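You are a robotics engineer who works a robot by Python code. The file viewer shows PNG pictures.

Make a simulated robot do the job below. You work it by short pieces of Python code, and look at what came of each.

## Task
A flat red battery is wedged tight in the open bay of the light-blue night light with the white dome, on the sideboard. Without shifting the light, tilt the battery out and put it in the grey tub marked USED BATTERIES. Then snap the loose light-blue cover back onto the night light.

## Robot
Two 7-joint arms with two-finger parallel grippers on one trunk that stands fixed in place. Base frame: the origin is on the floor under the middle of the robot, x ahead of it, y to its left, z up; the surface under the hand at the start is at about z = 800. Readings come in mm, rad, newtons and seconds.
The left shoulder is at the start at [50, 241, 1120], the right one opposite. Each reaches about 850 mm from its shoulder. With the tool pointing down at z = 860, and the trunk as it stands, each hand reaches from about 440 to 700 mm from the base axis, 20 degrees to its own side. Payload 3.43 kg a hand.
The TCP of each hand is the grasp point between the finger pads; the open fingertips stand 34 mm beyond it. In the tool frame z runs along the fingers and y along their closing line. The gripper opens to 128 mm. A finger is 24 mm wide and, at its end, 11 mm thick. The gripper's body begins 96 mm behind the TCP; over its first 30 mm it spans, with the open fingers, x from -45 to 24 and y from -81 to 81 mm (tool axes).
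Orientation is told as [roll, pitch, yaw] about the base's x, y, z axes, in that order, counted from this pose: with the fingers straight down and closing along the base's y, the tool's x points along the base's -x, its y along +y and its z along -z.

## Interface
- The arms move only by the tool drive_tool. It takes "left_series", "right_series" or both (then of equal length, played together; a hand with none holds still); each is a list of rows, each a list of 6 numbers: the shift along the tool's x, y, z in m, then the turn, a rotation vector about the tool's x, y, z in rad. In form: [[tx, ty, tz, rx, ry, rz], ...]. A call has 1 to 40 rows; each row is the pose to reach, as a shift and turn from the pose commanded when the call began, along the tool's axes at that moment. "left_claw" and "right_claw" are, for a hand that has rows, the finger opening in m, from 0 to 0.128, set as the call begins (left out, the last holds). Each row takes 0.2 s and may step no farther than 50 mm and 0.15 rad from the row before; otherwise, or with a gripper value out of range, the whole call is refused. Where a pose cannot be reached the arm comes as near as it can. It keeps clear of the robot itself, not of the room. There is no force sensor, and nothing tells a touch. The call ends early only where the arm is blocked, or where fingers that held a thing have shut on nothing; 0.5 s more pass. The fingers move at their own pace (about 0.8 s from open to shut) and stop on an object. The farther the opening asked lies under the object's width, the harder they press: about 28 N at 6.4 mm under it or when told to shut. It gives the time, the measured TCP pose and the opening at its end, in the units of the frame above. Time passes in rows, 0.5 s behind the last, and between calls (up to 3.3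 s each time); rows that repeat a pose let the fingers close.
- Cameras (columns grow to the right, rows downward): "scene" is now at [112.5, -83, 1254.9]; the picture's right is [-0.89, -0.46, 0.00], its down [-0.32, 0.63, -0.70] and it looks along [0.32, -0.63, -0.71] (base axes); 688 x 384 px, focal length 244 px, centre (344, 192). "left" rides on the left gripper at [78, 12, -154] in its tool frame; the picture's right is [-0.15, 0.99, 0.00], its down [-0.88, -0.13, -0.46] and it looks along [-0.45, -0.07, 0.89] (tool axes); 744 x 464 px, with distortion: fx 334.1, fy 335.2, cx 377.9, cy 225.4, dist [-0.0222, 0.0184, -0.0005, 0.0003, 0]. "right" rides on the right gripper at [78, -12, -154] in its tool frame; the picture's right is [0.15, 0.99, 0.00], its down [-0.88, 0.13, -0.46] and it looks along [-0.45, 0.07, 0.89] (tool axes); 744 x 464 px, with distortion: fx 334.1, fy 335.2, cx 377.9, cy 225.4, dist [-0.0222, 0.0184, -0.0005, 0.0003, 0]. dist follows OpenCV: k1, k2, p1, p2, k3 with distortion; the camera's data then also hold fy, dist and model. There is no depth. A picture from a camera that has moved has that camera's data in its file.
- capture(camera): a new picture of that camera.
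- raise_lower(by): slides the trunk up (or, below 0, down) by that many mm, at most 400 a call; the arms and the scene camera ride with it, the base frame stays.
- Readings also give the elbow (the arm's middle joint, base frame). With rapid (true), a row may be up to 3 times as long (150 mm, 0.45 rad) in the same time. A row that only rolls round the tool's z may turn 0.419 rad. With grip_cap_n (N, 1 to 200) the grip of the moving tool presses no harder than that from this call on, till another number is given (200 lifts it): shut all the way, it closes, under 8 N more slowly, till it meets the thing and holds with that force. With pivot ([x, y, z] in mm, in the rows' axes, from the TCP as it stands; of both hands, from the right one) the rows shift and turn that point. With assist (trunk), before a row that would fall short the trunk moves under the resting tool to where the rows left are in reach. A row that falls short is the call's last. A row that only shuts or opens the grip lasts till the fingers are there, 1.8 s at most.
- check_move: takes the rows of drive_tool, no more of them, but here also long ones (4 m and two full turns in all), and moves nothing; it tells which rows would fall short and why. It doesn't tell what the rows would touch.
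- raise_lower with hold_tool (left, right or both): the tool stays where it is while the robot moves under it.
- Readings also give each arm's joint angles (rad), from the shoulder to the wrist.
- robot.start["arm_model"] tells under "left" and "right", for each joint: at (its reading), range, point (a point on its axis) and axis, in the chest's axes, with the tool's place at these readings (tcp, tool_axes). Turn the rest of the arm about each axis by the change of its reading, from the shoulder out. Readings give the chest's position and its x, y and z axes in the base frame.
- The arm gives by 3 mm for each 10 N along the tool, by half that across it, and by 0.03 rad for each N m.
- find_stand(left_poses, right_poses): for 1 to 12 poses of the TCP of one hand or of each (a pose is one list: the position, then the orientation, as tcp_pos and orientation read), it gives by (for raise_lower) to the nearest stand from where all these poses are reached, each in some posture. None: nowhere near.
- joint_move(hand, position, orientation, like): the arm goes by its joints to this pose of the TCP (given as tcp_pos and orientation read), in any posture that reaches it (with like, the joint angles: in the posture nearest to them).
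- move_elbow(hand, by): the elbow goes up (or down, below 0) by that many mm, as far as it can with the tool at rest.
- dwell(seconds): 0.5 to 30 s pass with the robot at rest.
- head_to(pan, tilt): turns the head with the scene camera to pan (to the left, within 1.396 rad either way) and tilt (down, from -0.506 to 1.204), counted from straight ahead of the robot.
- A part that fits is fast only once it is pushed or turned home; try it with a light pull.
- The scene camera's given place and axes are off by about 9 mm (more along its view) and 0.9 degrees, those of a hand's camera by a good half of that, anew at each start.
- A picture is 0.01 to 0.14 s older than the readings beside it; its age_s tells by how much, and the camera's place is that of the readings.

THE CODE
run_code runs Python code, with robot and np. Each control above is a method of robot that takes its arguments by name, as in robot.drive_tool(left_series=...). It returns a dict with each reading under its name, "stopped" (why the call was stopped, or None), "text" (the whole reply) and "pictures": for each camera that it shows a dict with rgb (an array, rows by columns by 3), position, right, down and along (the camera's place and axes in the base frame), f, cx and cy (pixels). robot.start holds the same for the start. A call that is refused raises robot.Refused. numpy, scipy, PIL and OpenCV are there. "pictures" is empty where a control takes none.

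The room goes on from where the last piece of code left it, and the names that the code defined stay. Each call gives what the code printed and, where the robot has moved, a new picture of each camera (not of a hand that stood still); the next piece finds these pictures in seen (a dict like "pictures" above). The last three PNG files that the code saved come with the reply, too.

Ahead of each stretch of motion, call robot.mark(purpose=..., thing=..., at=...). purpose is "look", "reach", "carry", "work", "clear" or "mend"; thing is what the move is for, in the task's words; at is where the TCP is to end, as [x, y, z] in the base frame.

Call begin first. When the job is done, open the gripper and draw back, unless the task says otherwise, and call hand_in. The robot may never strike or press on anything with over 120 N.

Request:
begin()

```text
The code runs in /workdir/runs/start0.
t: 0.0
left_tcp_pos: [365.3, -73.4, 1129.1]
left_orientation: [-0.001, -0.001, -0.001]
left_width: 128.0
left_joint angles: [2.142, -0.026, -1.456, 1.312, -1.031, 1.791, -1.707]
left_elbow: [308.9, 216.3, 1289.7]
right_tcp_pos: [370.3, -397.9, 1109.3]
right_orientation: [0.001, 0.001, 0.0]
right_width: 127.9
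right_joint angles: [-0.124, 2.154, 0.435, 1.752, -0.946, 1.705, -2.751]
right_elbow: [89.1, -495.8, 1293.8]
trunk travel left (down, up): [-291.0, 110.0]
chest position: [-0.5, 0.2, 1119.4]
chest axes: [[1.0, 0.0, 0.0], [0.0, 1.0, 0.0], [0.0, 0.0, 1.0]]
head pan, tilt: [-1.098, 0.789]
at 0 s; pictures: scene, right, left
```

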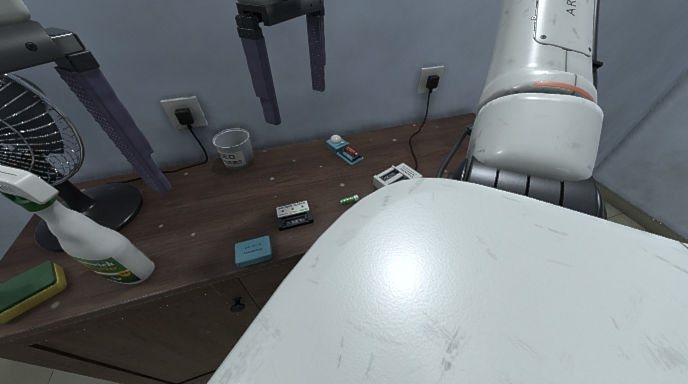

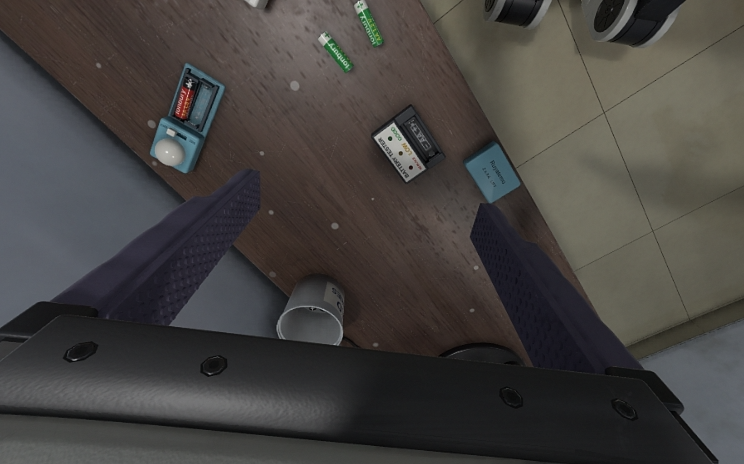

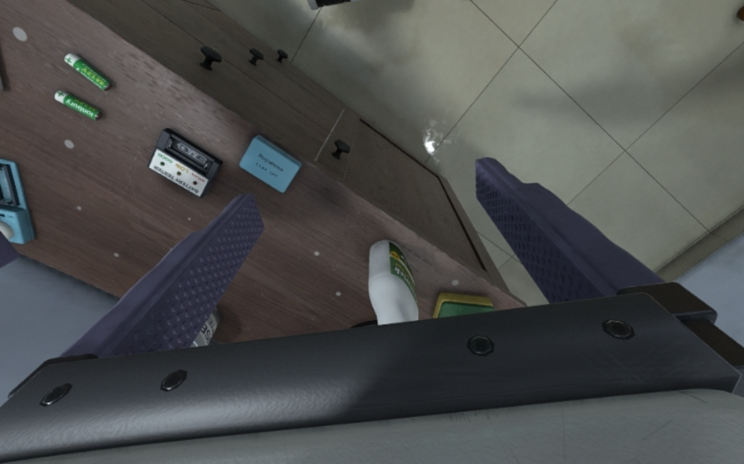

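```python
import numpy as np, cv2
from PIL import Image
np.set_printoptions(precision=4, suppress=True)
S=robot.start
print(S.keys())
for k,p in S['pictures'].items():
    print(k,{kk:(v if kk!='rgb' else v.shape) for kk,v in p.items()})
print(S['arm_model'])
def crop(p,x0,y0,x1,y1,s,name):
    im=p['rgb'] if isinstance(p,dict) else p
    c=Image.fromarray(im[y0:y1,x0:x1]).resize(((x1-x0)*s,(y1-y0)*s),Image.BICUBIC); c.save(name)
P0=S['pictures']
crop(P0['right'],130,50,250,190,7,'a.png')
crop(P0['scene'],310,120,380,180,12,'b.png')
crop(P0['right'],450,125,540,215,9,'c.png')
```

```text
dict_keys(['stopped', 'text', 't', 'left_tcp_pos', 'left_orientation', 'left_width', 'left_joint angles', 'left_elbow', 'right_tcp_pos', 'right_orientation', 'right_width', 'right_joint angles', 'right_elbow', 'trunk travel left (down, up)', 'chest position', 'chest axes', 'head pan, tilt', 'pictures', 'arm_model'])
scene {'position': array([ 112.5,  -83. , 1254.9]), 'right': array([-0.89  , -0.4559,  0.    ]), 'down': array([-0.3234,  0.6313, -0.7049]), 'along': array([ 0.3214, -0.6274, -0.7093]), 'f': 243.8, 'cx': 344.0, 'cy': 192.0, 'age_s': 0.021, 'rgb': (384, 688, 3)}
right {'position': array([ 292.5, -408.4, 1263.6]), 'right': array([-0.1474,  0.9891, -0.0001]), 'down': array([0.8797, 0.1311, 0.457 ]), 'along': array([ 0.452 ,  0.0673, -0.8895]), 'f': 334.1, 'cx': 377.9, 'cy': 225.4, 'fy': 335.2, 'dist': array([-0.0222,  0.0184, -0.0005,  0.0003,  0.    ]), 'model': 'radial', 'age_s': 0.041, 'rgb': (464, 744, 3)}
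left {'position': array([ 288. ,  -61.5, 1281.9]), 'right': array([ 0.1465,  0.9892, -0.0016]), 'down': array([ 0.8798, -0.1296,  0.4572]), 'along': array([ 0.452 , -0.0684, -0.8894]), 'f': 334.1, 'cx': 377.9, 'cy': 225.4, 'fy': 335.2, 'dist': array([-0.0222,  0.0184, -0.0005,  0.0003,  0.    ]), 'model': 'radial', 'age_s': 0.051, 'rgb': (464, 744, 3)}
{'left': {'at': [2.14169, -0.02653, -1.45491, 1.31249, -1.03166, 1.79036, -1.70676], 'range': [[-1.15192, 2.96706], [-0.40143, 2.56563], [-2.56563, 2.56563], [0.03491, 2.51327], [-2.86234, 2.86234], [-2.00713, 2.00713], [-3.00197, 3.00197]], 'point': [[50.0, 176.7, 0.0], [50.0, 241.1, 0.0], [128.2, 238.7, 50.2], [309.1, 213.0, 169.1], [338.5, 124.8, 200.1], [365.6, -72.4, 244.6], [365.6, -72.5, 189.6]], 'axis': [[0.0, -1.0, 0.0], [-0.5404, 0.0, 0.8414], [-0.8411, 0.0266, -0.5402], [0.5341, -0.1156, -0.8374], [-0.1329, 0.9668, -0.2183], [0.9907, 0.1362, 0.0001], [-0.0002, 0.0005, 1.0]], 'slides': [False, False, False, False, False, False, False], 'tcp': [365.7, -72.6, 8.6], 'tool_axes': [[-1.0, -0.0007, -0.0002], [-0.0007, 1.0, -0.0005], [0.0002, -0.0005, -1.0]]}, 'right': {'at': [-0.12374, 2.15339, 0.43459, 1.75231, -0.94544, 1.70554, -2.75029], 'range': [[-1.15192, 2.96706], [-0.40143, 2.56563], [-2.56563, 2.56563], [0.03491, 2.51327], [-2.86234, 2.86234], [-2.00713, 2.00713], [-3.00197, 3.00197]], 'point': [[50.0, -176.8, 0.0], [50.0, -241.2, 0.0], [56.3, -318.8, 50.8], [89.9, -495.4, 174.0], [182.6, -474.7, 198.5], [369.4, -397.4, 225.9], [369.4, -397.4, 170.9]], 'axis': [[0.0, -1.0, 0.0], [-0.9924, 0.0, 0.1234], [0.0679, -0.8351, 0.5459], [-0.3243, 0.499, 0.8036], [0.9158, 0.3785, 0.1345], [-0.382, 0.9242, 0.0005], [0.0, 0.0006, -1.0]], 'slides': [False, False, False, False, False, False, False], 'tcp': [369.4, -397.3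, -10.1], 'tool_axes': [[-1.0, -0.0007, 0.0], [-0.0007, 1.0, 0.0006], [0.0, 0.0006, -1.0]]}}
at 0 s; pictures: a.png, b.png, c.png
```

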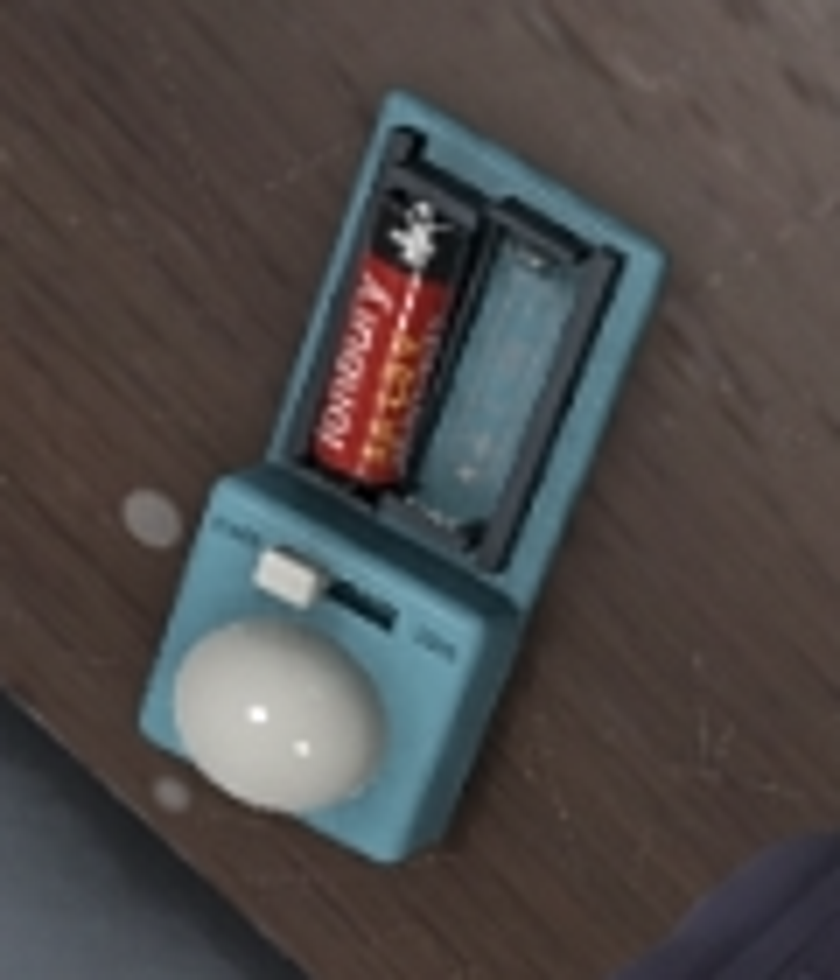

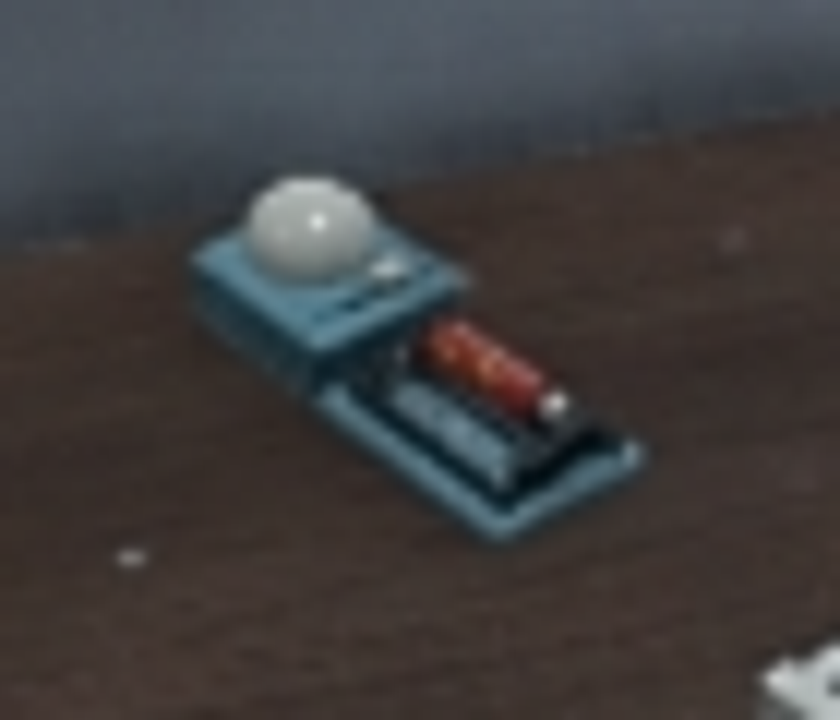

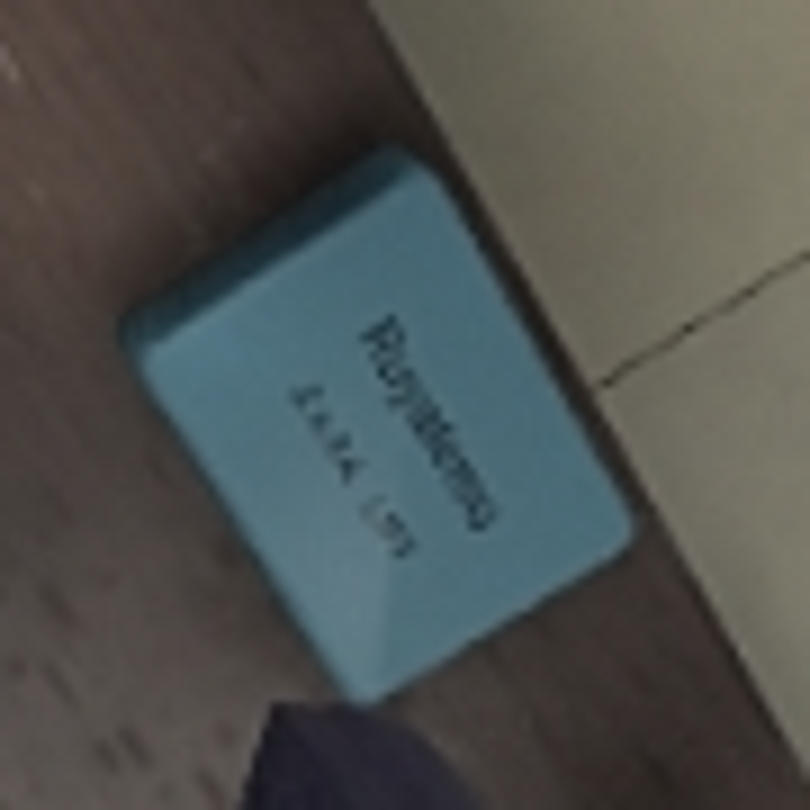

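```python
from scipy.spatial.transform import Rotation as Rot
def ray(p,u,v):
    if 'dist' in p:
        K=np.array([[p['f'],0,p['cx']],[0,p['fy'],p['cy']],[0,0,1]])
        x,y=cv2.undistortPoints(np.array([[[u,v]]],float),K,np.array(p['dist']))[0,0]
    else:
        x,y=(u-p['cx'])/p['f'],(v-p['cy'])/p['f']
    d=np.array(p['along'])+x*np.array(p['right'])+y*np.array(p['down'])
    return np.array(p['position'],float),d/np.linalg.norm(d)
def onz(p,u,v,z):
    o,d=ray(p,u,v); return o+d*(z-o[2])/d[2]
def tri(*obs):
    A=np.zeros((3,3));b=np.zeros(3);rs=[ray(*o) for o in obs]
    for o,d in rs:
        M=np.eye(3)-np.outer(d,d);A+=M;b+=M@o
    X=np.linalg.solve(A,b)
    return X,[round(float(np.linalg.norm(np.cross(X-o,d))),1) for o,d in rs]
def proj(p,X):
    X=np.atleast_2d(X)-np.array(p['position'])
    c=np.stack([X@p['right'],X@p['down'],X@p['along']],1)
    if 'dist' in p:
        K=np.array([[p['f'],0,p['cx']],[0,p['fy'],p['cy']],[0,0,1]])
        return cv2.projectPoints(c,np.zeros(3),np.zeros(3),K,np.array(p['dist']))[0][:,0]
    return np.stack([p['cx']+p['f']*c[:,0]/c[:,2],p['cy']+p['f']*c[:,1]/c[:,2]],1)
def cp(x0,y0,s): return lambda u,v:(x0+(u+.5)/s-.5,y0+(v+.5)/s-.5)
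A=cp(130,50,7);B=cp(310,120,12);C=cp(450,125,9)
R,Sc,L=P0['right'],P0['scene'],P0['left']
for n,a,b in [('far corner batt side',(393,88),(648,455)),('far corner empty side',(668,255),(500,535)),('switch',(287,578),(388,265)),('head top corner empty/bay',(487,622),(320,347)),('head top corner batt/bay',(218,482),(470,277)),('head end empty',(390,862),(192,260))]:
    print(n,tri((R,*A(*a)),(Sc,*B(*b))))
crop(L,230,125,310,205,10,'a.png')
crop(Sc,225,225,285,275,14,'b.png')
crop(Sc,200,115,270,180,12,'c.png')
```

```text
far corner batt side (array([ 335.843 , -647.8829,  797.1956]), [1.4, 1.4])
far corner empty side (array([ 356.1127, -600.6566,  797.3602]), [2.3, 2.3])
switch (array([ 421.3767, -666.7931,  817.6785]), [2.0, 2.0])
head top corner empty/bay (array([ 425.3236, -633.7635,  811.0161]), [3.0, 3.0])
head top corner batt/bay (array([ 406.5801, -683.3488,  808.4525]), [3.2, 3.2])
head end empty (array([ 479.6172, -660.5846,  805.695 ]), [2.9, 2.9])
at 0 s; pictures: a.png, b.png, c.png
```

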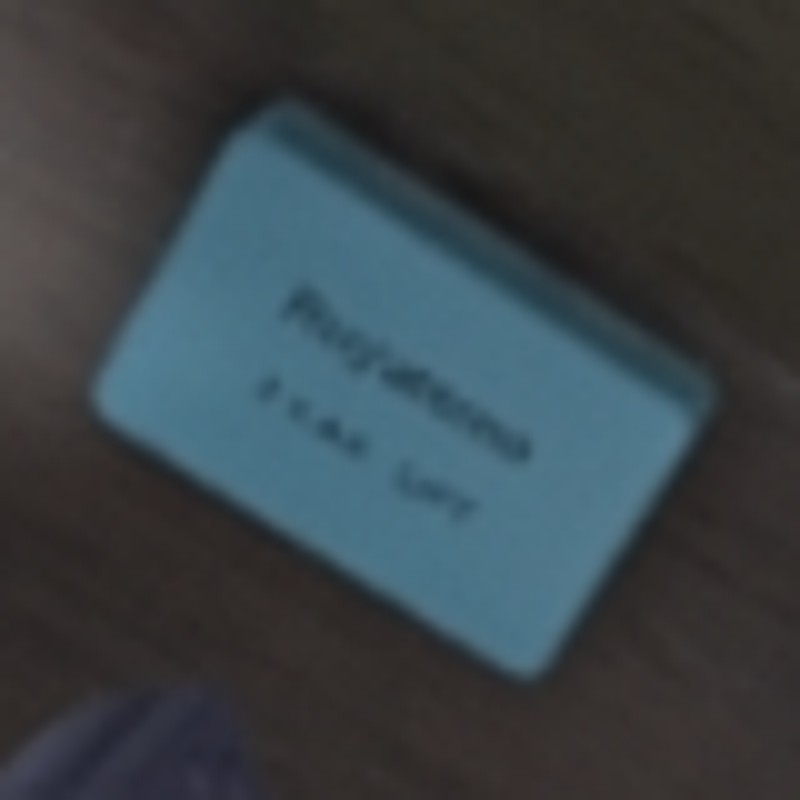

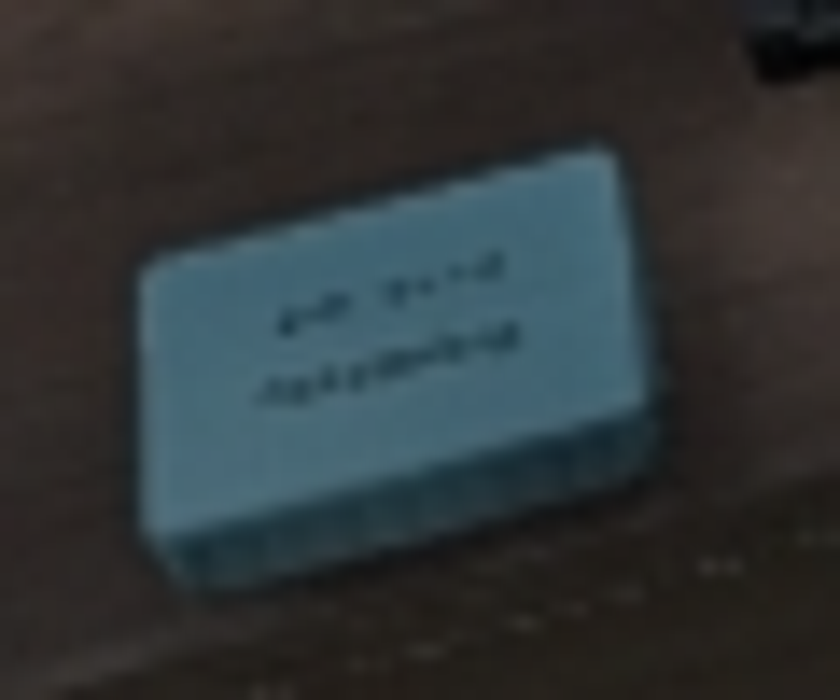

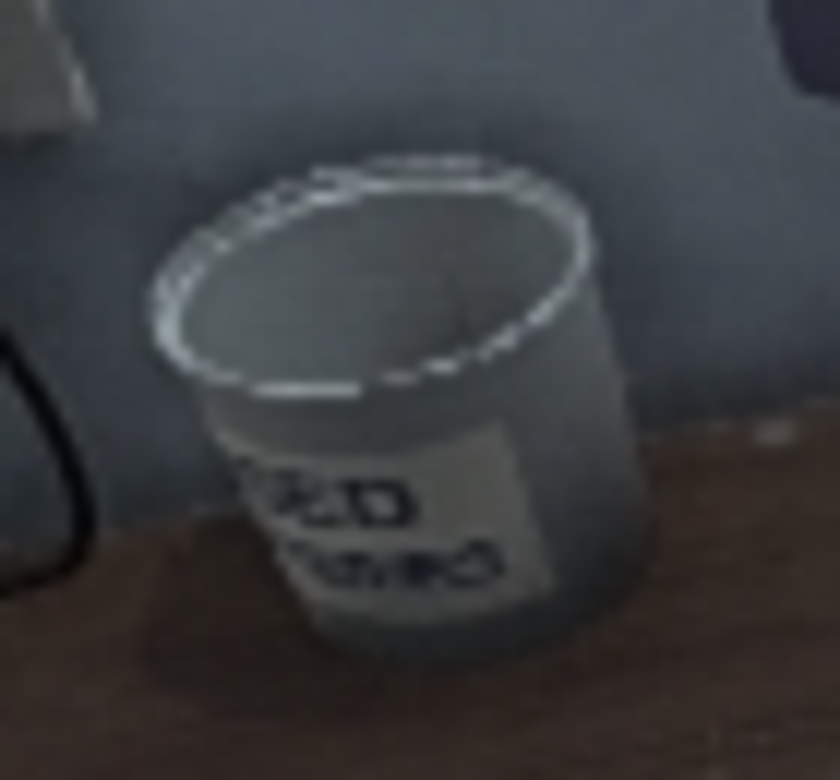

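```python
Lc=cp(230,125,10);Sb=cp(225,225,14);St=cp(200,115,12)
# cover top corners
cor=[((135,358),(85,405),(612,143)),((425,165),(240,130),(652,402)),((640,535),(693,425),(143,543)),((358,712),(530,690),(140,265))]
for r,l,s in cor:
    print(tri((R,*C(*r)),(L,*Lc(*l))),tri((R,*C(*r)),(Sc,*Sb(*s))),tri((R,*C(*r)),(L,*Lc(*l)),(Sc,*Sb(*s))))
# spots on table
print('spots')
for r,l in [((294,86),(69,144)),((262,153),(79,208)),((334,226),None)]:
    if l: print(tri((R,*r),(L,*l)))
print('tub',tri((R,310,327),(Sc,*St(372,278))))
for uv in [(277,330),(343,325)]: print(onz(R,*uv,860))
print('back edge',onz(R,0,32,787),onz(R,150,165,787),onz(R,280,292,787))
print('front edge',onz(R,420,0,787),onz(R,580,290,787))
print('bottle top',onz(Sc,20,180,1030),onz(Sc,130,272,787),'fan',onz(Sc,90,215,790))
Image.fromarray(Sc['rgb']).resize((1376,768),Image.BICUBIC).save('a.png')
Image.fromarray(R['rgb']).resize((1488,928),Image.BICUBIC).save('b.png')
```

```text
(array([ 399.9568, -275.4626,  832.2372]), [4.7, 4.7]) (array([ 400.9309, -275.8998,  822.3443]), [6.9, 6.9]) (array([ 398.6897, -276.5302,  825.392 ]), [8.1, 2.4, 6.1])
(array([ 366.3713, -241.7859,  832.5683]), [4.4, 4.4]) (array([ 365.9121, -242.3335,  824.1565]), [7.2, 7.2]) (array([ 364.4172, -242.8907,  826.2478]), [8.1, 1.8, 6.5])
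(array([ 415.3578, -192.1732,  831.9841]), [4.6, 4.6]) (array([ 415.1566, -192.8129,  824.5258]), [7.8, 7.8]) (array([ 413.793 , -193.1738,  825.6983]), [8.5, 1.5, 7.1])
(array([ 450.284 , -225.891 ,  831.5346]), [4.4, 4.4]) (array([ 450.2809, -226.6793,  823.0957]), [8.1, 8.1]) (array([ 449.063 , -227.1308,  824.4426]), [8.7, 1.1, 7.7])
spots
(array([ 338.9559, -505.9497,  818.0187]), [3.8, 3.8])
(array([ 429.9724, -545.1461,  819.9359]), [2.8, 2.8])
tub (array([ 663.9954, -457.797 ,  884.0635]), [5.7, 5.7])
[ 710.2599 -512.0243  860.    ]
[ 683.3225 -406.9235  860.    ]
back edge [ 340.3829 -870.4566  787.    ] [ 485.5889 -720.1198  787.    ] [ 692.8621 -526.1658  787.    ]
front edge [ 228.3382 -367.09    787.    ] [609.7117   4.8577 787.    ]
bottle top [ 619.2688 -100.5361 1030.    ] [608.2023 -92.9847 787.    ] fan [ 842.4649 -138.6524  790.    ]
at 0 s; pictures: a.png, b.png
```

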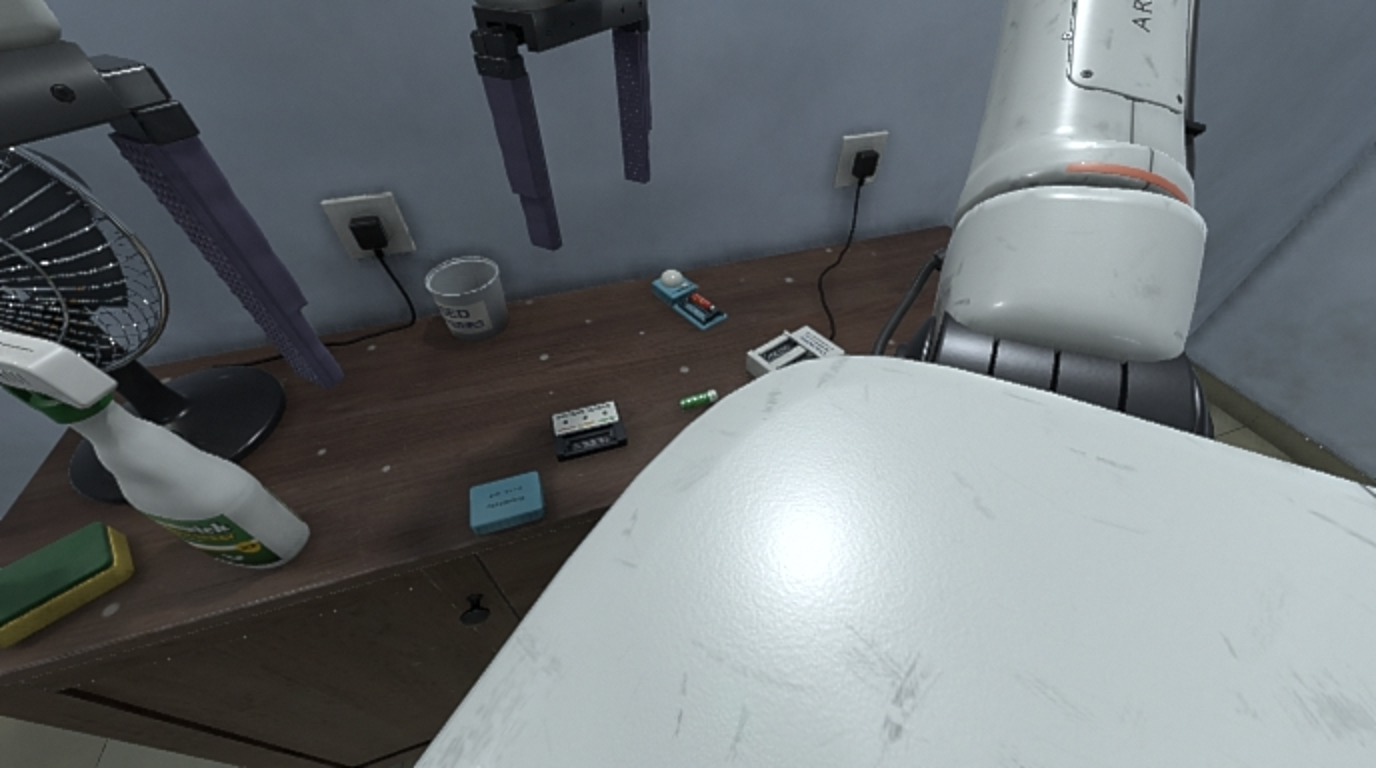

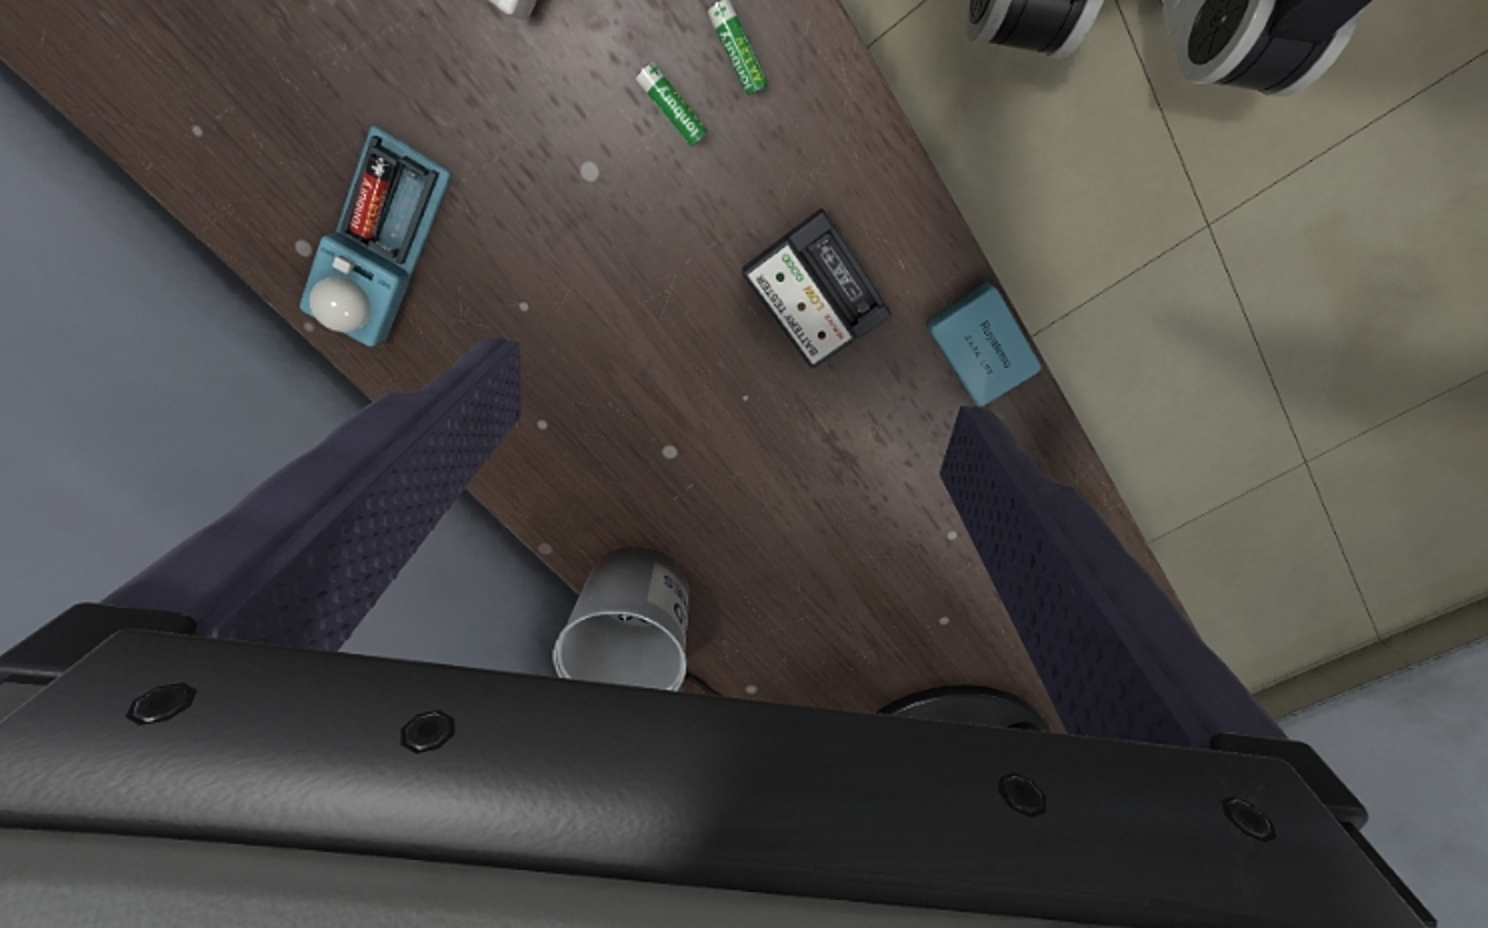

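```python
R0=np.diag([-1.,1,-1])
def Rm(o): return Rot.from_euler('xyz',o).as_matrix()@R0
def ori(M): return Rot.from_matrix(M@R0.T).as_euler('xyz')
cmd={'p':np.array([370.0,-397.4,1109.5]),'R':Rm([0,0,0])}
from scipy.spatial.transform import Slerp
def torows(poses):
    return [list(cmd['R'].T@(p-cmd['p'])/1000)+list(Rot.from_matrix(cmd['R'].T@M).as_rotvec()) for p,M in poses]
def line(p,M,step=30,rs=0.1,p0=None,M0=None,n=None,ease=True):
    p0=cmd['p'] if p0 is None else p0; M0=cmd['R'] if M0 is None else M0
    p=np.array(p,float); rv=Rot.from_matrix(M0.T@M).as_rotvec()
    k=1.5 if ease else 1
    if n is None: n=max(1,int(np.ceil(k*max(np.linalg.norm(p-p0)/step,np.linalg.norm(rv)/rs))))
    out=[]
    for i in range(1,n+1):
        t=i/n
        if ease: t=t*t*(3-2*t)
        out.append((p0+(p-p0)*t,M0@Rot.from_rotvec(rv*t).as_matrix()))
    return out
log=[]
def go(poses,claw=None,**kw):
    a=dict(right_series=[[float(x) for x in r] for r in torows(poses)],**kw)
    if claw is not None: a['right_claw']=claw/1000
    r=robot.drive_tool(**a)
    if r['stopped'] is None: cmd['p'],cmd['R']=poses[-1][0].copy(),poses[-1][1].copy()
    print('stopped',r['stopped'],'t',r['t'],'pos',r['right_tcp_pos'],'ori',r['right_orientation'],'w',r['right_width'],'| cmd',cmd['p'],ori(cmd['R']))
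    log.append(r); return r
def chk(poses):
    print(robot.check_move(right_series=[[float(x) for x in r] for r in torows(poses)])['text'])
yaw=np.radians(-23)
chk(line([372,-638,930],Rm([0,0,yaw]))+[(np.array([372,-638,845.]),Rm([0,0,yaw]))])
print(robot.find_stand(right_poses=[[372,-638,845,0,0,yaw],[664,-458,920,0,0,-0.6],[407,-235,845,0,0,0.8]])['text'])
print(robot.find_stand(left_poses=[[350,-590,840,-1.2,0,0.3]])['text'])
```

```text
every row is in reach
by: None
by: None
at 0 s; pictures: scene
```

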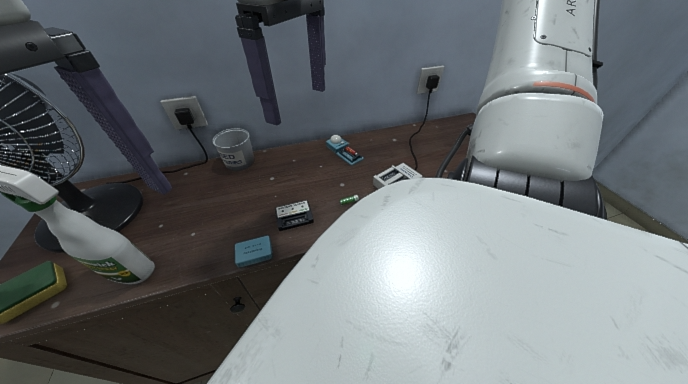

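```python
for p in [[372,-638,845,0,0,yaw],[664,-458,920,0,0,-0.6],[664,-458,920,0,-0.2,-0.4],[664,-458,900,0,-0.35,-0.4],[407,-235,845,0,0,0.8]]:
    print(p,robot.find_stand(right_poses=[p])['text'])
for p in [[407,-235,845,0,0,0.8],[407,-235,845,0,0,-0.8],[400,-560,860,0,-1.3,-1.15],[430,-620,840,0,-1.3,-1.15],[430,-620,840,0,-1.5,-1.15]]:
    print('L',p,robot.find_stand(left_poses=[p])['text'])
chk([(np.array([664,-458,920.]),Rm([0,0,-0.4]))])
```

```text
[372, -638, 845, 0, 0, np.float64(-0.4014257279586958)] by: 0.0
[664, -458, 920, 0, 0, -0.6] by: None
[664, -458, 920, 0, -0.2, -0.4] by: None
[664, -458, 900, 0, -0.35, -0.4] by: 0.0
[407, -235, 845, 0, 0, 0.8] by: 0.0
L [407, -235, 845, 0, 0, 0.8] by: None
L [407, -235, 845, 0, 0, -0.8] by: None
L [400, -560, 860, 0, -1.3, -1.15] by: None
L [430, -620, 840, 0, -1.3, -1.15] by: None
L [430, -620, 840, 0, -1.5, -1.15] by: None
right hand would fall short: row 1 (row 1: joint 1, 2 at its end (1 is at the shoulder); short by 78.0 mm and 0.087 rad; no clear posture reaches the last pose from here; it does with the tool turned by [0.192, -0.489, 0.0] rad about the base axes; with assist the robot looks for a place from which the rows are in reach)
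at 0 s; pictures: scene
```

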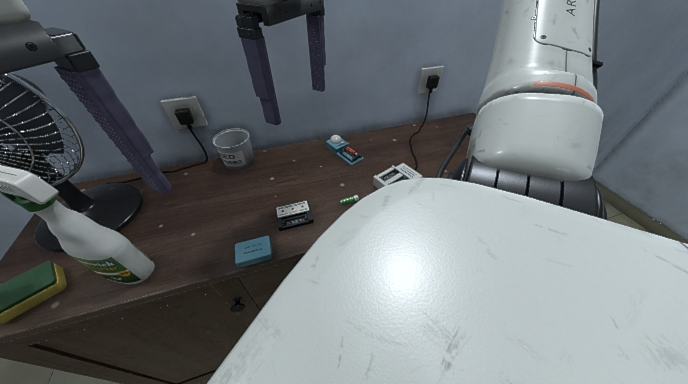

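```python
robot.mark(purpose="reach",thing="red battery",at=[372,-632,915])
r=go(line([371,-580,990],Rm([0,0,yaw*0.8]),step=45),claw=60)
P1=r['pictures']; print(P1.keys())
P1r=robot.capture(camera='right')['pictures']['right']
r=go(line([372,-632,915],Rm([0,0,yaw]),step=35),claw=45)
P2r=robot.capture(camera='right')['pictures']['right']
Image.fromarray(P1r['rgb']).save('a.png')
```

```text
stopped None t 2.1 pos [370.4, -580.3, 990.0] ori [0.003, 0.005, -0.323] w 60.2 | cmd [ 371. -580.  990.] [ 0.      0.     -0.3211]
dict_keys([])
stopped None t 3.4 pos [371.9, -631.9, 915.1] ori [-0.004, 0.001, -0.4] w 45.1 | cmd [ 372. -632.  915.] [ 0.      0.     -0.4014]
at 3 s; pictures: scene, right, a.png
```

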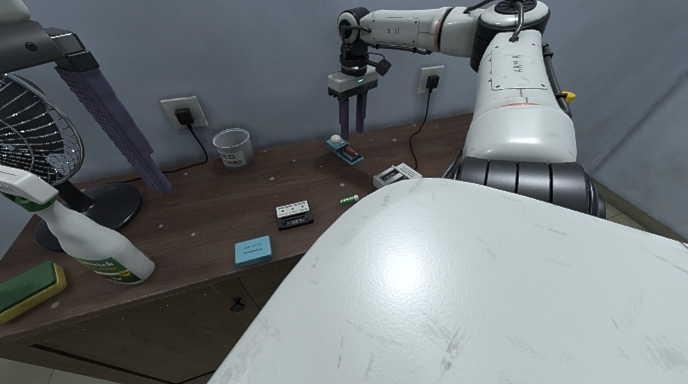

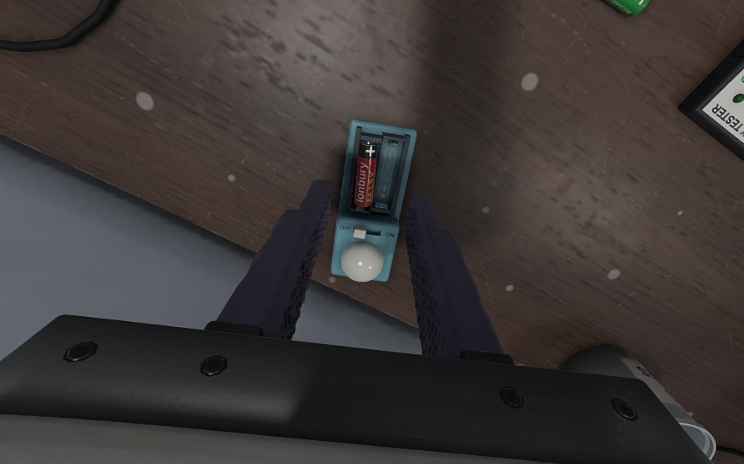

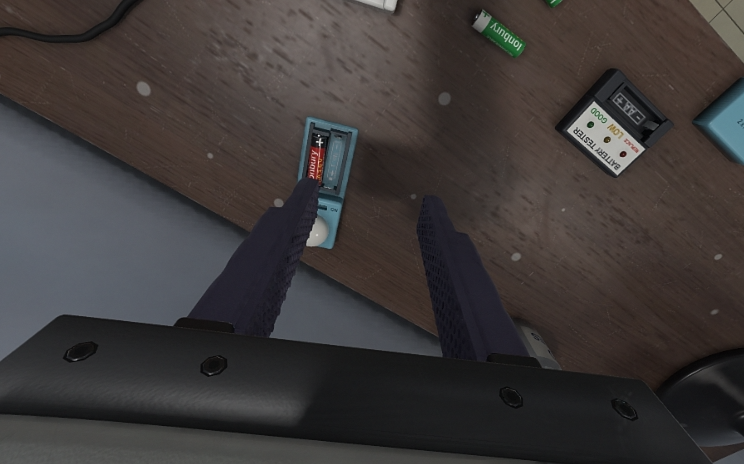

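```python
def avg(cam,n=8):
    ps=[robot.capture(camera=cam)['pictures'][cam] for _ in range(n)]
    p=dict(ps[0]); p['rgbf']=np.mean([q['rgb'].astype(float) for q in ps],0); p['rgb']=p['rgbf'].round().astype(np.uint8)
    return p
P2r=avg('right',4); P2s=avg('scene',2)
def cropg(p,x0,y0,x1,y1,s,name,g=0.65):
    im=(255*(p['rgb'][y0:y1,x0:x1]/255.)**g).astype(np.uint8)
    Image.fromarray(im).resize(((x1-x0)*s,(y1-y0)*s),Image.LANCZOS).save(name)
cropg(P2r,325,112,425,242,9,'a.png')
cropg(P2s,315,105,385,175,13,'b.png')
cropg(P1r,295,110,365,210,10,'c.png')
print({k:v for k,v in P2r.items() if 'rgb' not in k})
print(robot.capture(camera='right')['text'])
```

```text
{'position': array([ 297.5, -613.4, 1069.3]), 'right': array([ 0.2526,  0.9676, -0.0039]), 'down': array([ 0.8614, -0.223 ,  0.4563]), 'along': array([ 0.4406, -0.1186, -0.8898]), 'f': 334.1, 'cx': 377.9, 'cy': 225.4, 'fy': 335.2, 'dist': array([-0.0222,  0.0184, -0.0005,  0.0003,  0.    ]), 'model': 'radial', 'age_s': 0.03}
taken
at 3 s; pictures: a.png, b.png, c.png
```

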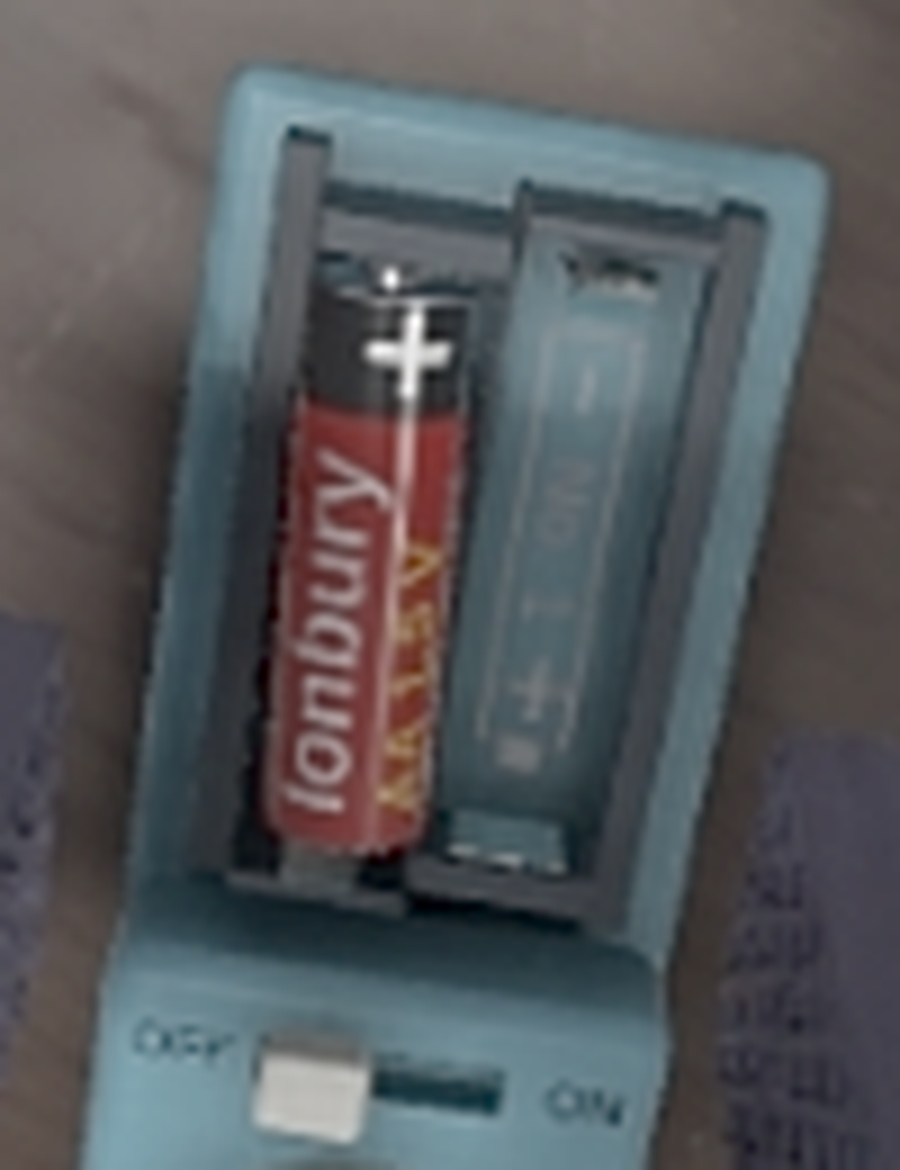

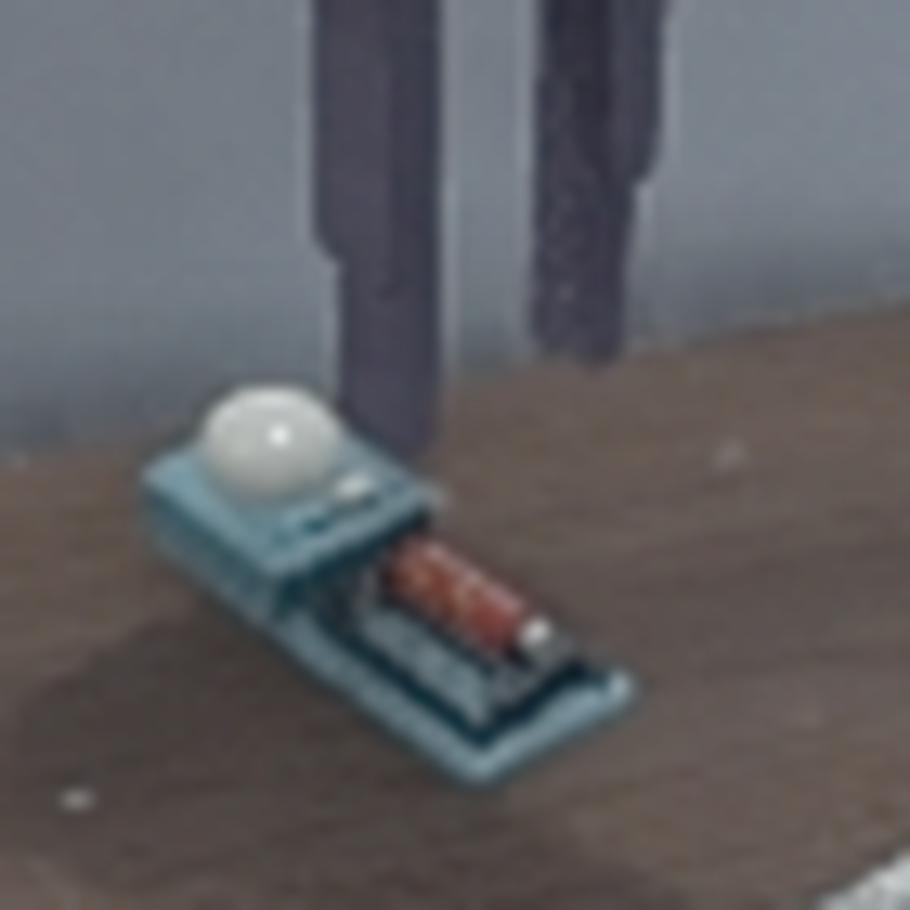

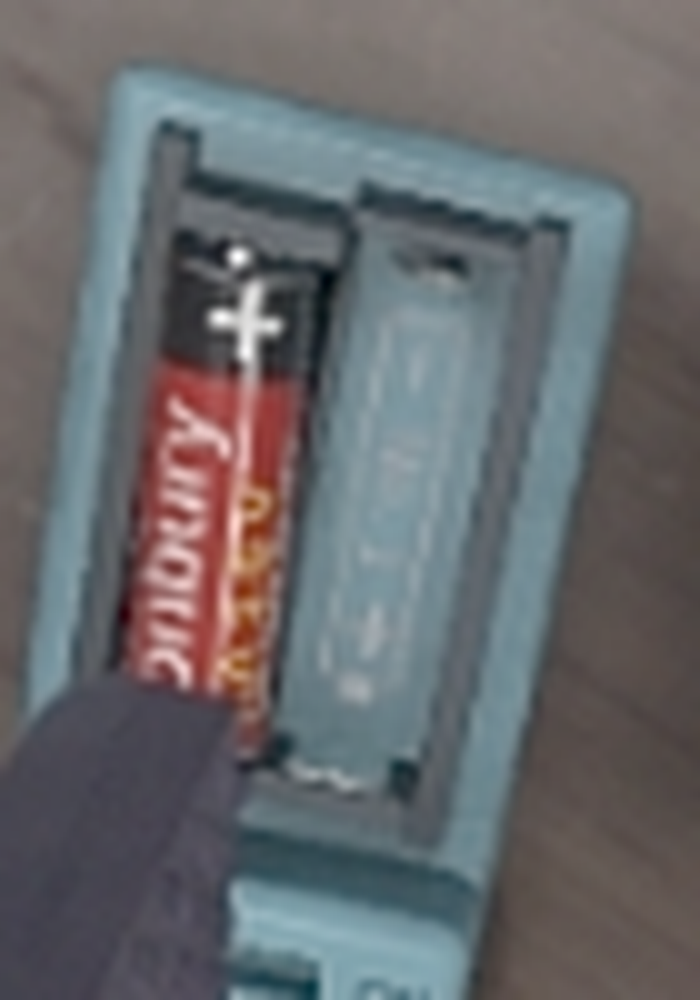

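```python
def ortho(p,z,x0,x1,y0,y1,res=1.0,frame=None):
    xs=np.arange(x0,x1,res);ys=np.arange(y0,y1,res)
    X,Y=np.meshgrid(xs,ys,indexing='ij')
    P=np.stack([X.ravel(),Y.ravel(),np.full(X.size,float(z))],1)
    if frame is not None: P=P@frame[1].T+frame[0]
    uv=projf(p,P).astype(np.float32).reshape(X.shape+(2,))
    return cv2.remap(p['rgb'],uv[...,0],uv[...,1],cv2.INTER_CUBIC)
def projf(p,X):
    X=np.atleast_2d(X)-np.array(p['position'])
    x=X@p['right']/(X@p['along']);y=X@p['down']/(X@p['along'])
    if 'dist' in p:
        k1,k2,p1,p2,k3=p['dist'];r2=x*x+y*y;q=1+k1*r2+k2*r2*r2
        x,y=x*q+2*p1*x*y+p2*(r2+2*x*x),y*q+p1*(r2+2*y*y)+2*p2*x*y
    return np.stack([p['cx']+p['f']*x,p['cy']+p.get('fy',p['f'])*y],1)
ims=[ortho(p,805,150,750,-850,-150) for p in (R,P1r,P2r,L,P2s)]
ims.append(ims[0]*0)
Image.fromarray(np.vstack([np.hstack(ims[:3]),np.hstack(ims[3:])])).save('a.png')
```

```text
at 3 s; pictures: none, as the robot has not moved
```

View /workdir/runs/start0/a.png

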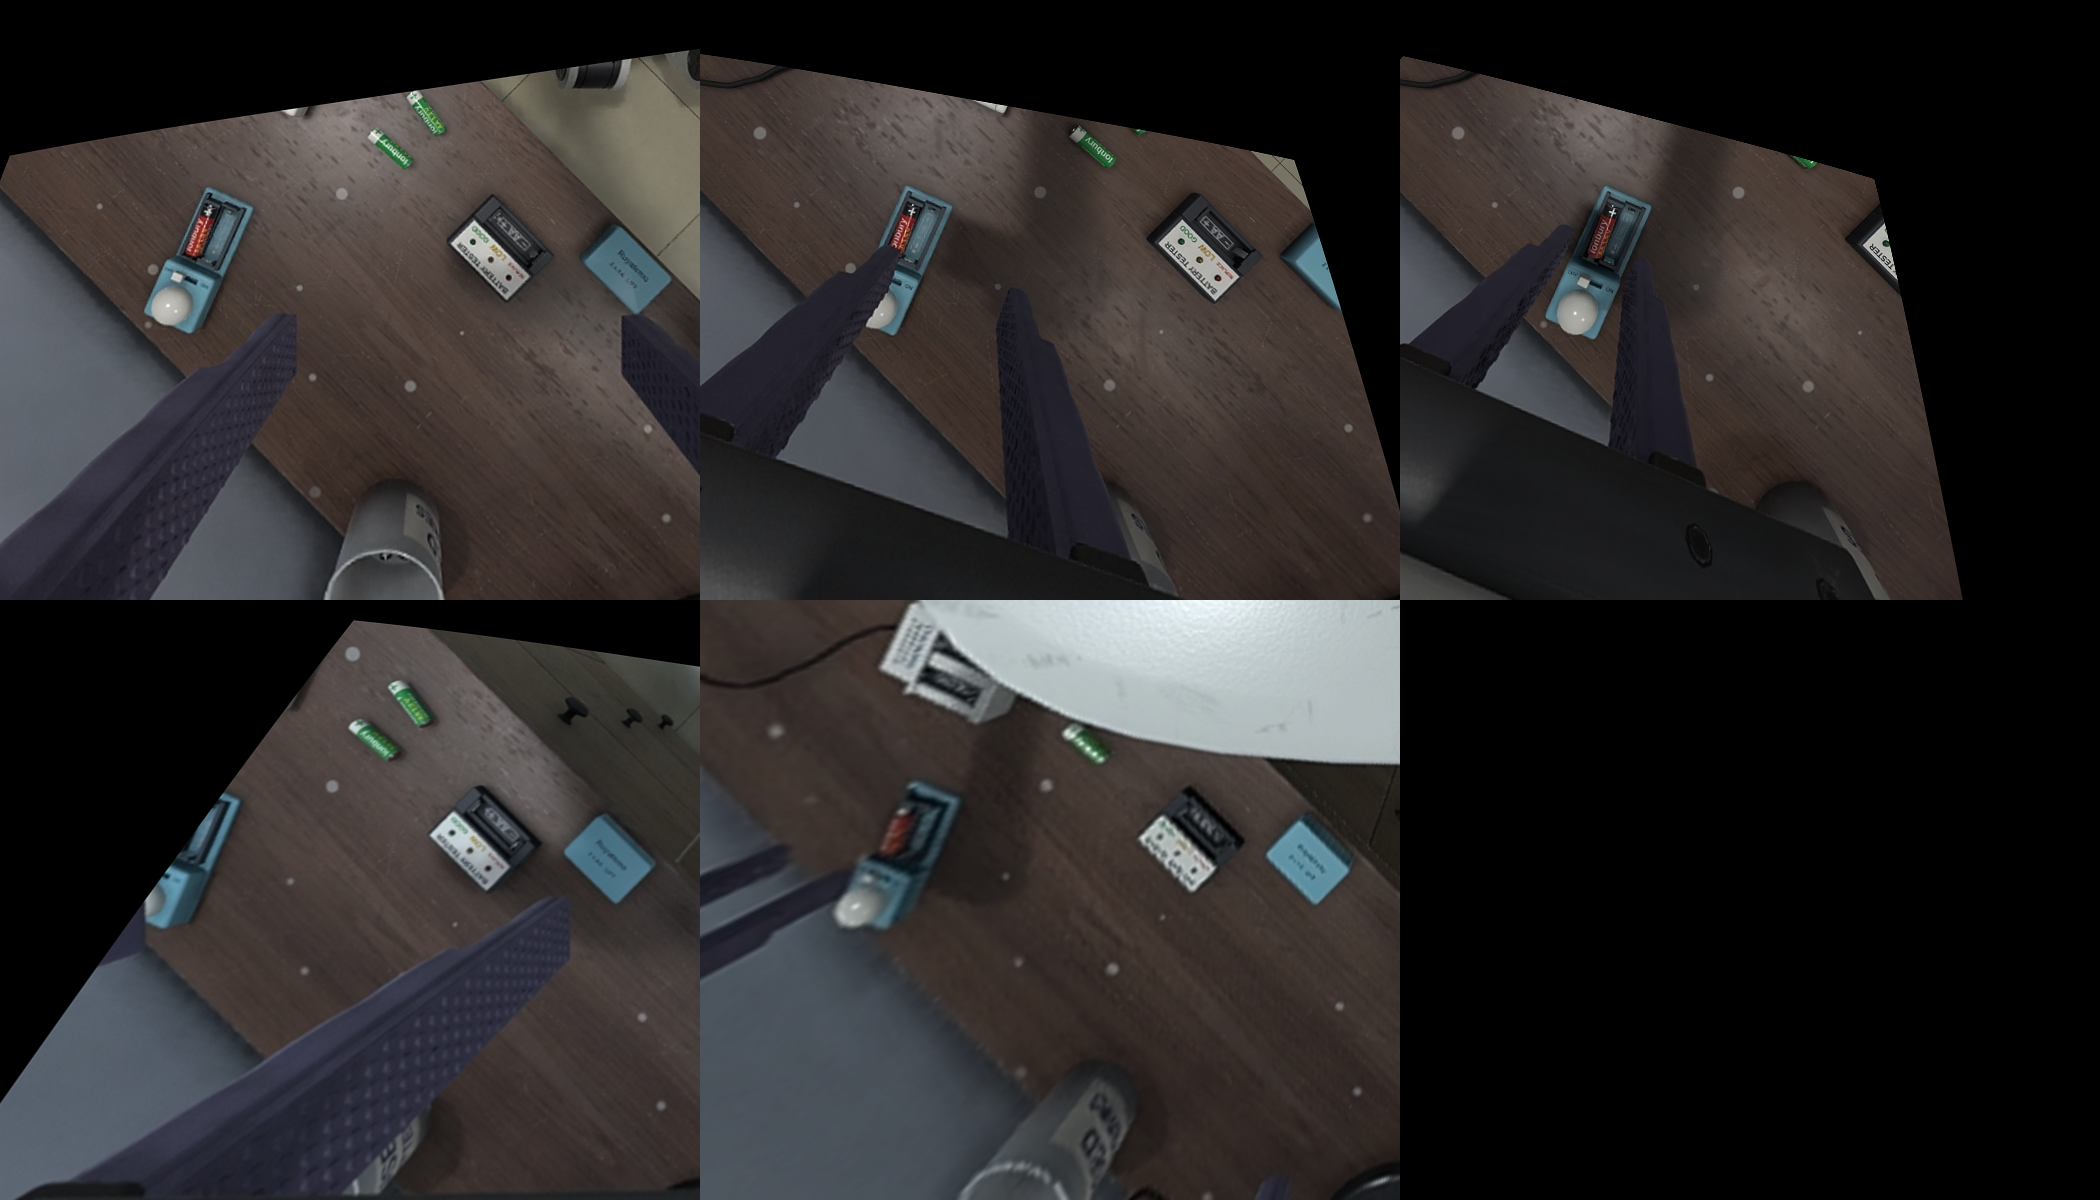

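```python
views={'R0':R,'R1':P1r,'R2':P2r,'L':L,'S':P2s}
off={'R0':(0,0),'R1':(700,0),'R2':(1400,0),'L':(0,600),'S':(700,600)}
sp={'a':{'R1':(759,132),'R2':(1458,132),'S':(775,731)},
'b':{'R0':(99,206),'R1':(796,205),'R2':(1494,204),'S':(811,800)},
'c':{'R0':(341,193),'R1':(1040,192),'R2':(1738,192),'L':(332,786),'S':(1046,785)},
'd':{'R0':(299,288),'R1':(997,287),'R2':(1696,287),'L':(290,881),'S':(1005,876)},
'e':{'R0':(410,386),'R1':(1109,385),'R2':(1808,386),'S':(1112,969)},
'f':{'R0':(312,377),'R2':(1709,377),'L':(304,970),'S':(1018,962)},
'g':{'R0':(463,332),'R1':(1162,331),'R2':(1860,332),'L':(455,924),'S':(1162,917)},
'h':{'R0':(647,429),'R1':(1348,428),'L':(642,1017),'S':(1339,1006)},
'i':{'R0':(666,518),'R1':(1367,518),'L':(661,1106),'S':(1357,1091)},
'j':{'R0':(152,269),'R1':(850,269)},
'k':{'R0':(148,325),'R2':(1543,324)}}
def spot(p,x,y,z=805,w=9):
    for it in range(2):
        o=ortho(p,z,x-w,x+w+.01,y-w,y+w+.01,0.25).astype(float).mean(2)
        o=cv2.GaussianBlur(o,(0,0),1.5)
        n=o.shape[0];c=n//2
        pk=o[c-6:c+7,c-6:c+7].max();bg=np.percentile(o,35)
        m=(o>(pk+bg)/2).astype(np.uint8);nl,lab=cv2.connectedComponents(m)
        ij=np.unravel_index(o[c-6:c+7,c-6:c+7].argmax(),(13,13));l=lab[c-6+ij[0],c-6+ij[1]]
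        I,J=np.nonzero(lab==l);x,y=x-w+I.mean()*.25,y-w+J.mean()*.25
    return projf(p,[x,y,z])[0],(round(x,1),round(y,1),round(np.sqrt(len(I)/np.pi)*.25,1))
obs=[]
for k,d in sp.items():
    s=k
    for v,(u,w) in d.items():
        uv,xy=spot(views[v],150+w-off[v][1],-850+u-off[v][0]);obs.append((k,v,uv));s+=' %s %s'%(v,tuple(map(float,xy)))
    print(s)
def side(ims,name):
    h=max(i.shape[0] for i in ims)
    Image.fromarray(np.hstack([np.pad(i,((0,h-i.shape[0]),(0,0),(0,0))) for i in ims])).save(name)
def cr(p,x0,y0,x1,y1,s,g=0.6):
    im=(255*(p['rgb'][y0:y1,x0:x1]/255.)**g).astype(np.uint8)
    return np.array(Image.fromarray(im).resize(((x1-x0)*s,(y1-y0)*s),Image.LANCZOS))
side([cr(R,215,160,275,230,10),cr(R,460,190,520,260,10)],'f0.png')
side([cr(P2r,285,170,345,240,10),cr(P2r,395,185,455,255,10)],'f2.png')
```

```text
a R1 (282.7, -790.4, 6.2) R2 (282.7, -792.3, 6.2) S (280.9, -774.3, 5.0)
b R0 (356.0, -750.8, 2.7) R1 (354.4, -753.7, 2.7) R2 (354.5, -755.8, 2.7) S (349.6, -739.9, 4.5)
c R0 (343.2, -508.6, 5.7) R1 (341.8, -510.3, 5.8) R2 (342.2, -511.9, 5.8) L (335.9, -518.2, 6.0) S (334.9, -503.8, 5.2)
d R0 (437.5, -550.9, 2.9) R1 (436.3, -552.6, 2.9) R2 (436.8, -554.2, 2.9) L (430.9, -560.0, 3.0) S (426.0, -544.5, 3.0)
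e R0 (535.7, -440.1, 5.5) R1 (534.7, -440.9, 5.5) R2 (535.9, -442.2, 5.5) S (518.5, -437.7, 5.1)
f R0 (526.9, -537.9, 3.4) R2 (527.1, -540.9, 3.5) L (520.5, -545.9, 3.4) S (512.1, -531.9, 3.5)
g R0 (482.6, -388.5, 1.7) R1 (481.4, -389.2, 1.7) R2 (482.3, -390.5, 1.8) L (474.1, -395.4, 2.0) S (467.0, -387.7, 2.3)
h R0 (578.4, -202.6, 3.7) R1 (577.6, -202.0, 3.9) L (566.8, -208.2, 3.9) S (555.9, -210.9, 3.7)
i R0 (667.7, -184.0, 3.8) R1 (667.4, -183.1, 3.9) L (655.3, -189.3, 4.0) S (641.0, -193.1, 3.6)
j R0 (419.1, -697.6, 5.1) R1 (417.6, -700.0, 5.1)
k R0 (474.5, -702.3, 3.0) R2 (474.0, -706.9, 3.1)
at 3 s; pictures: f0.png, f2.png
```

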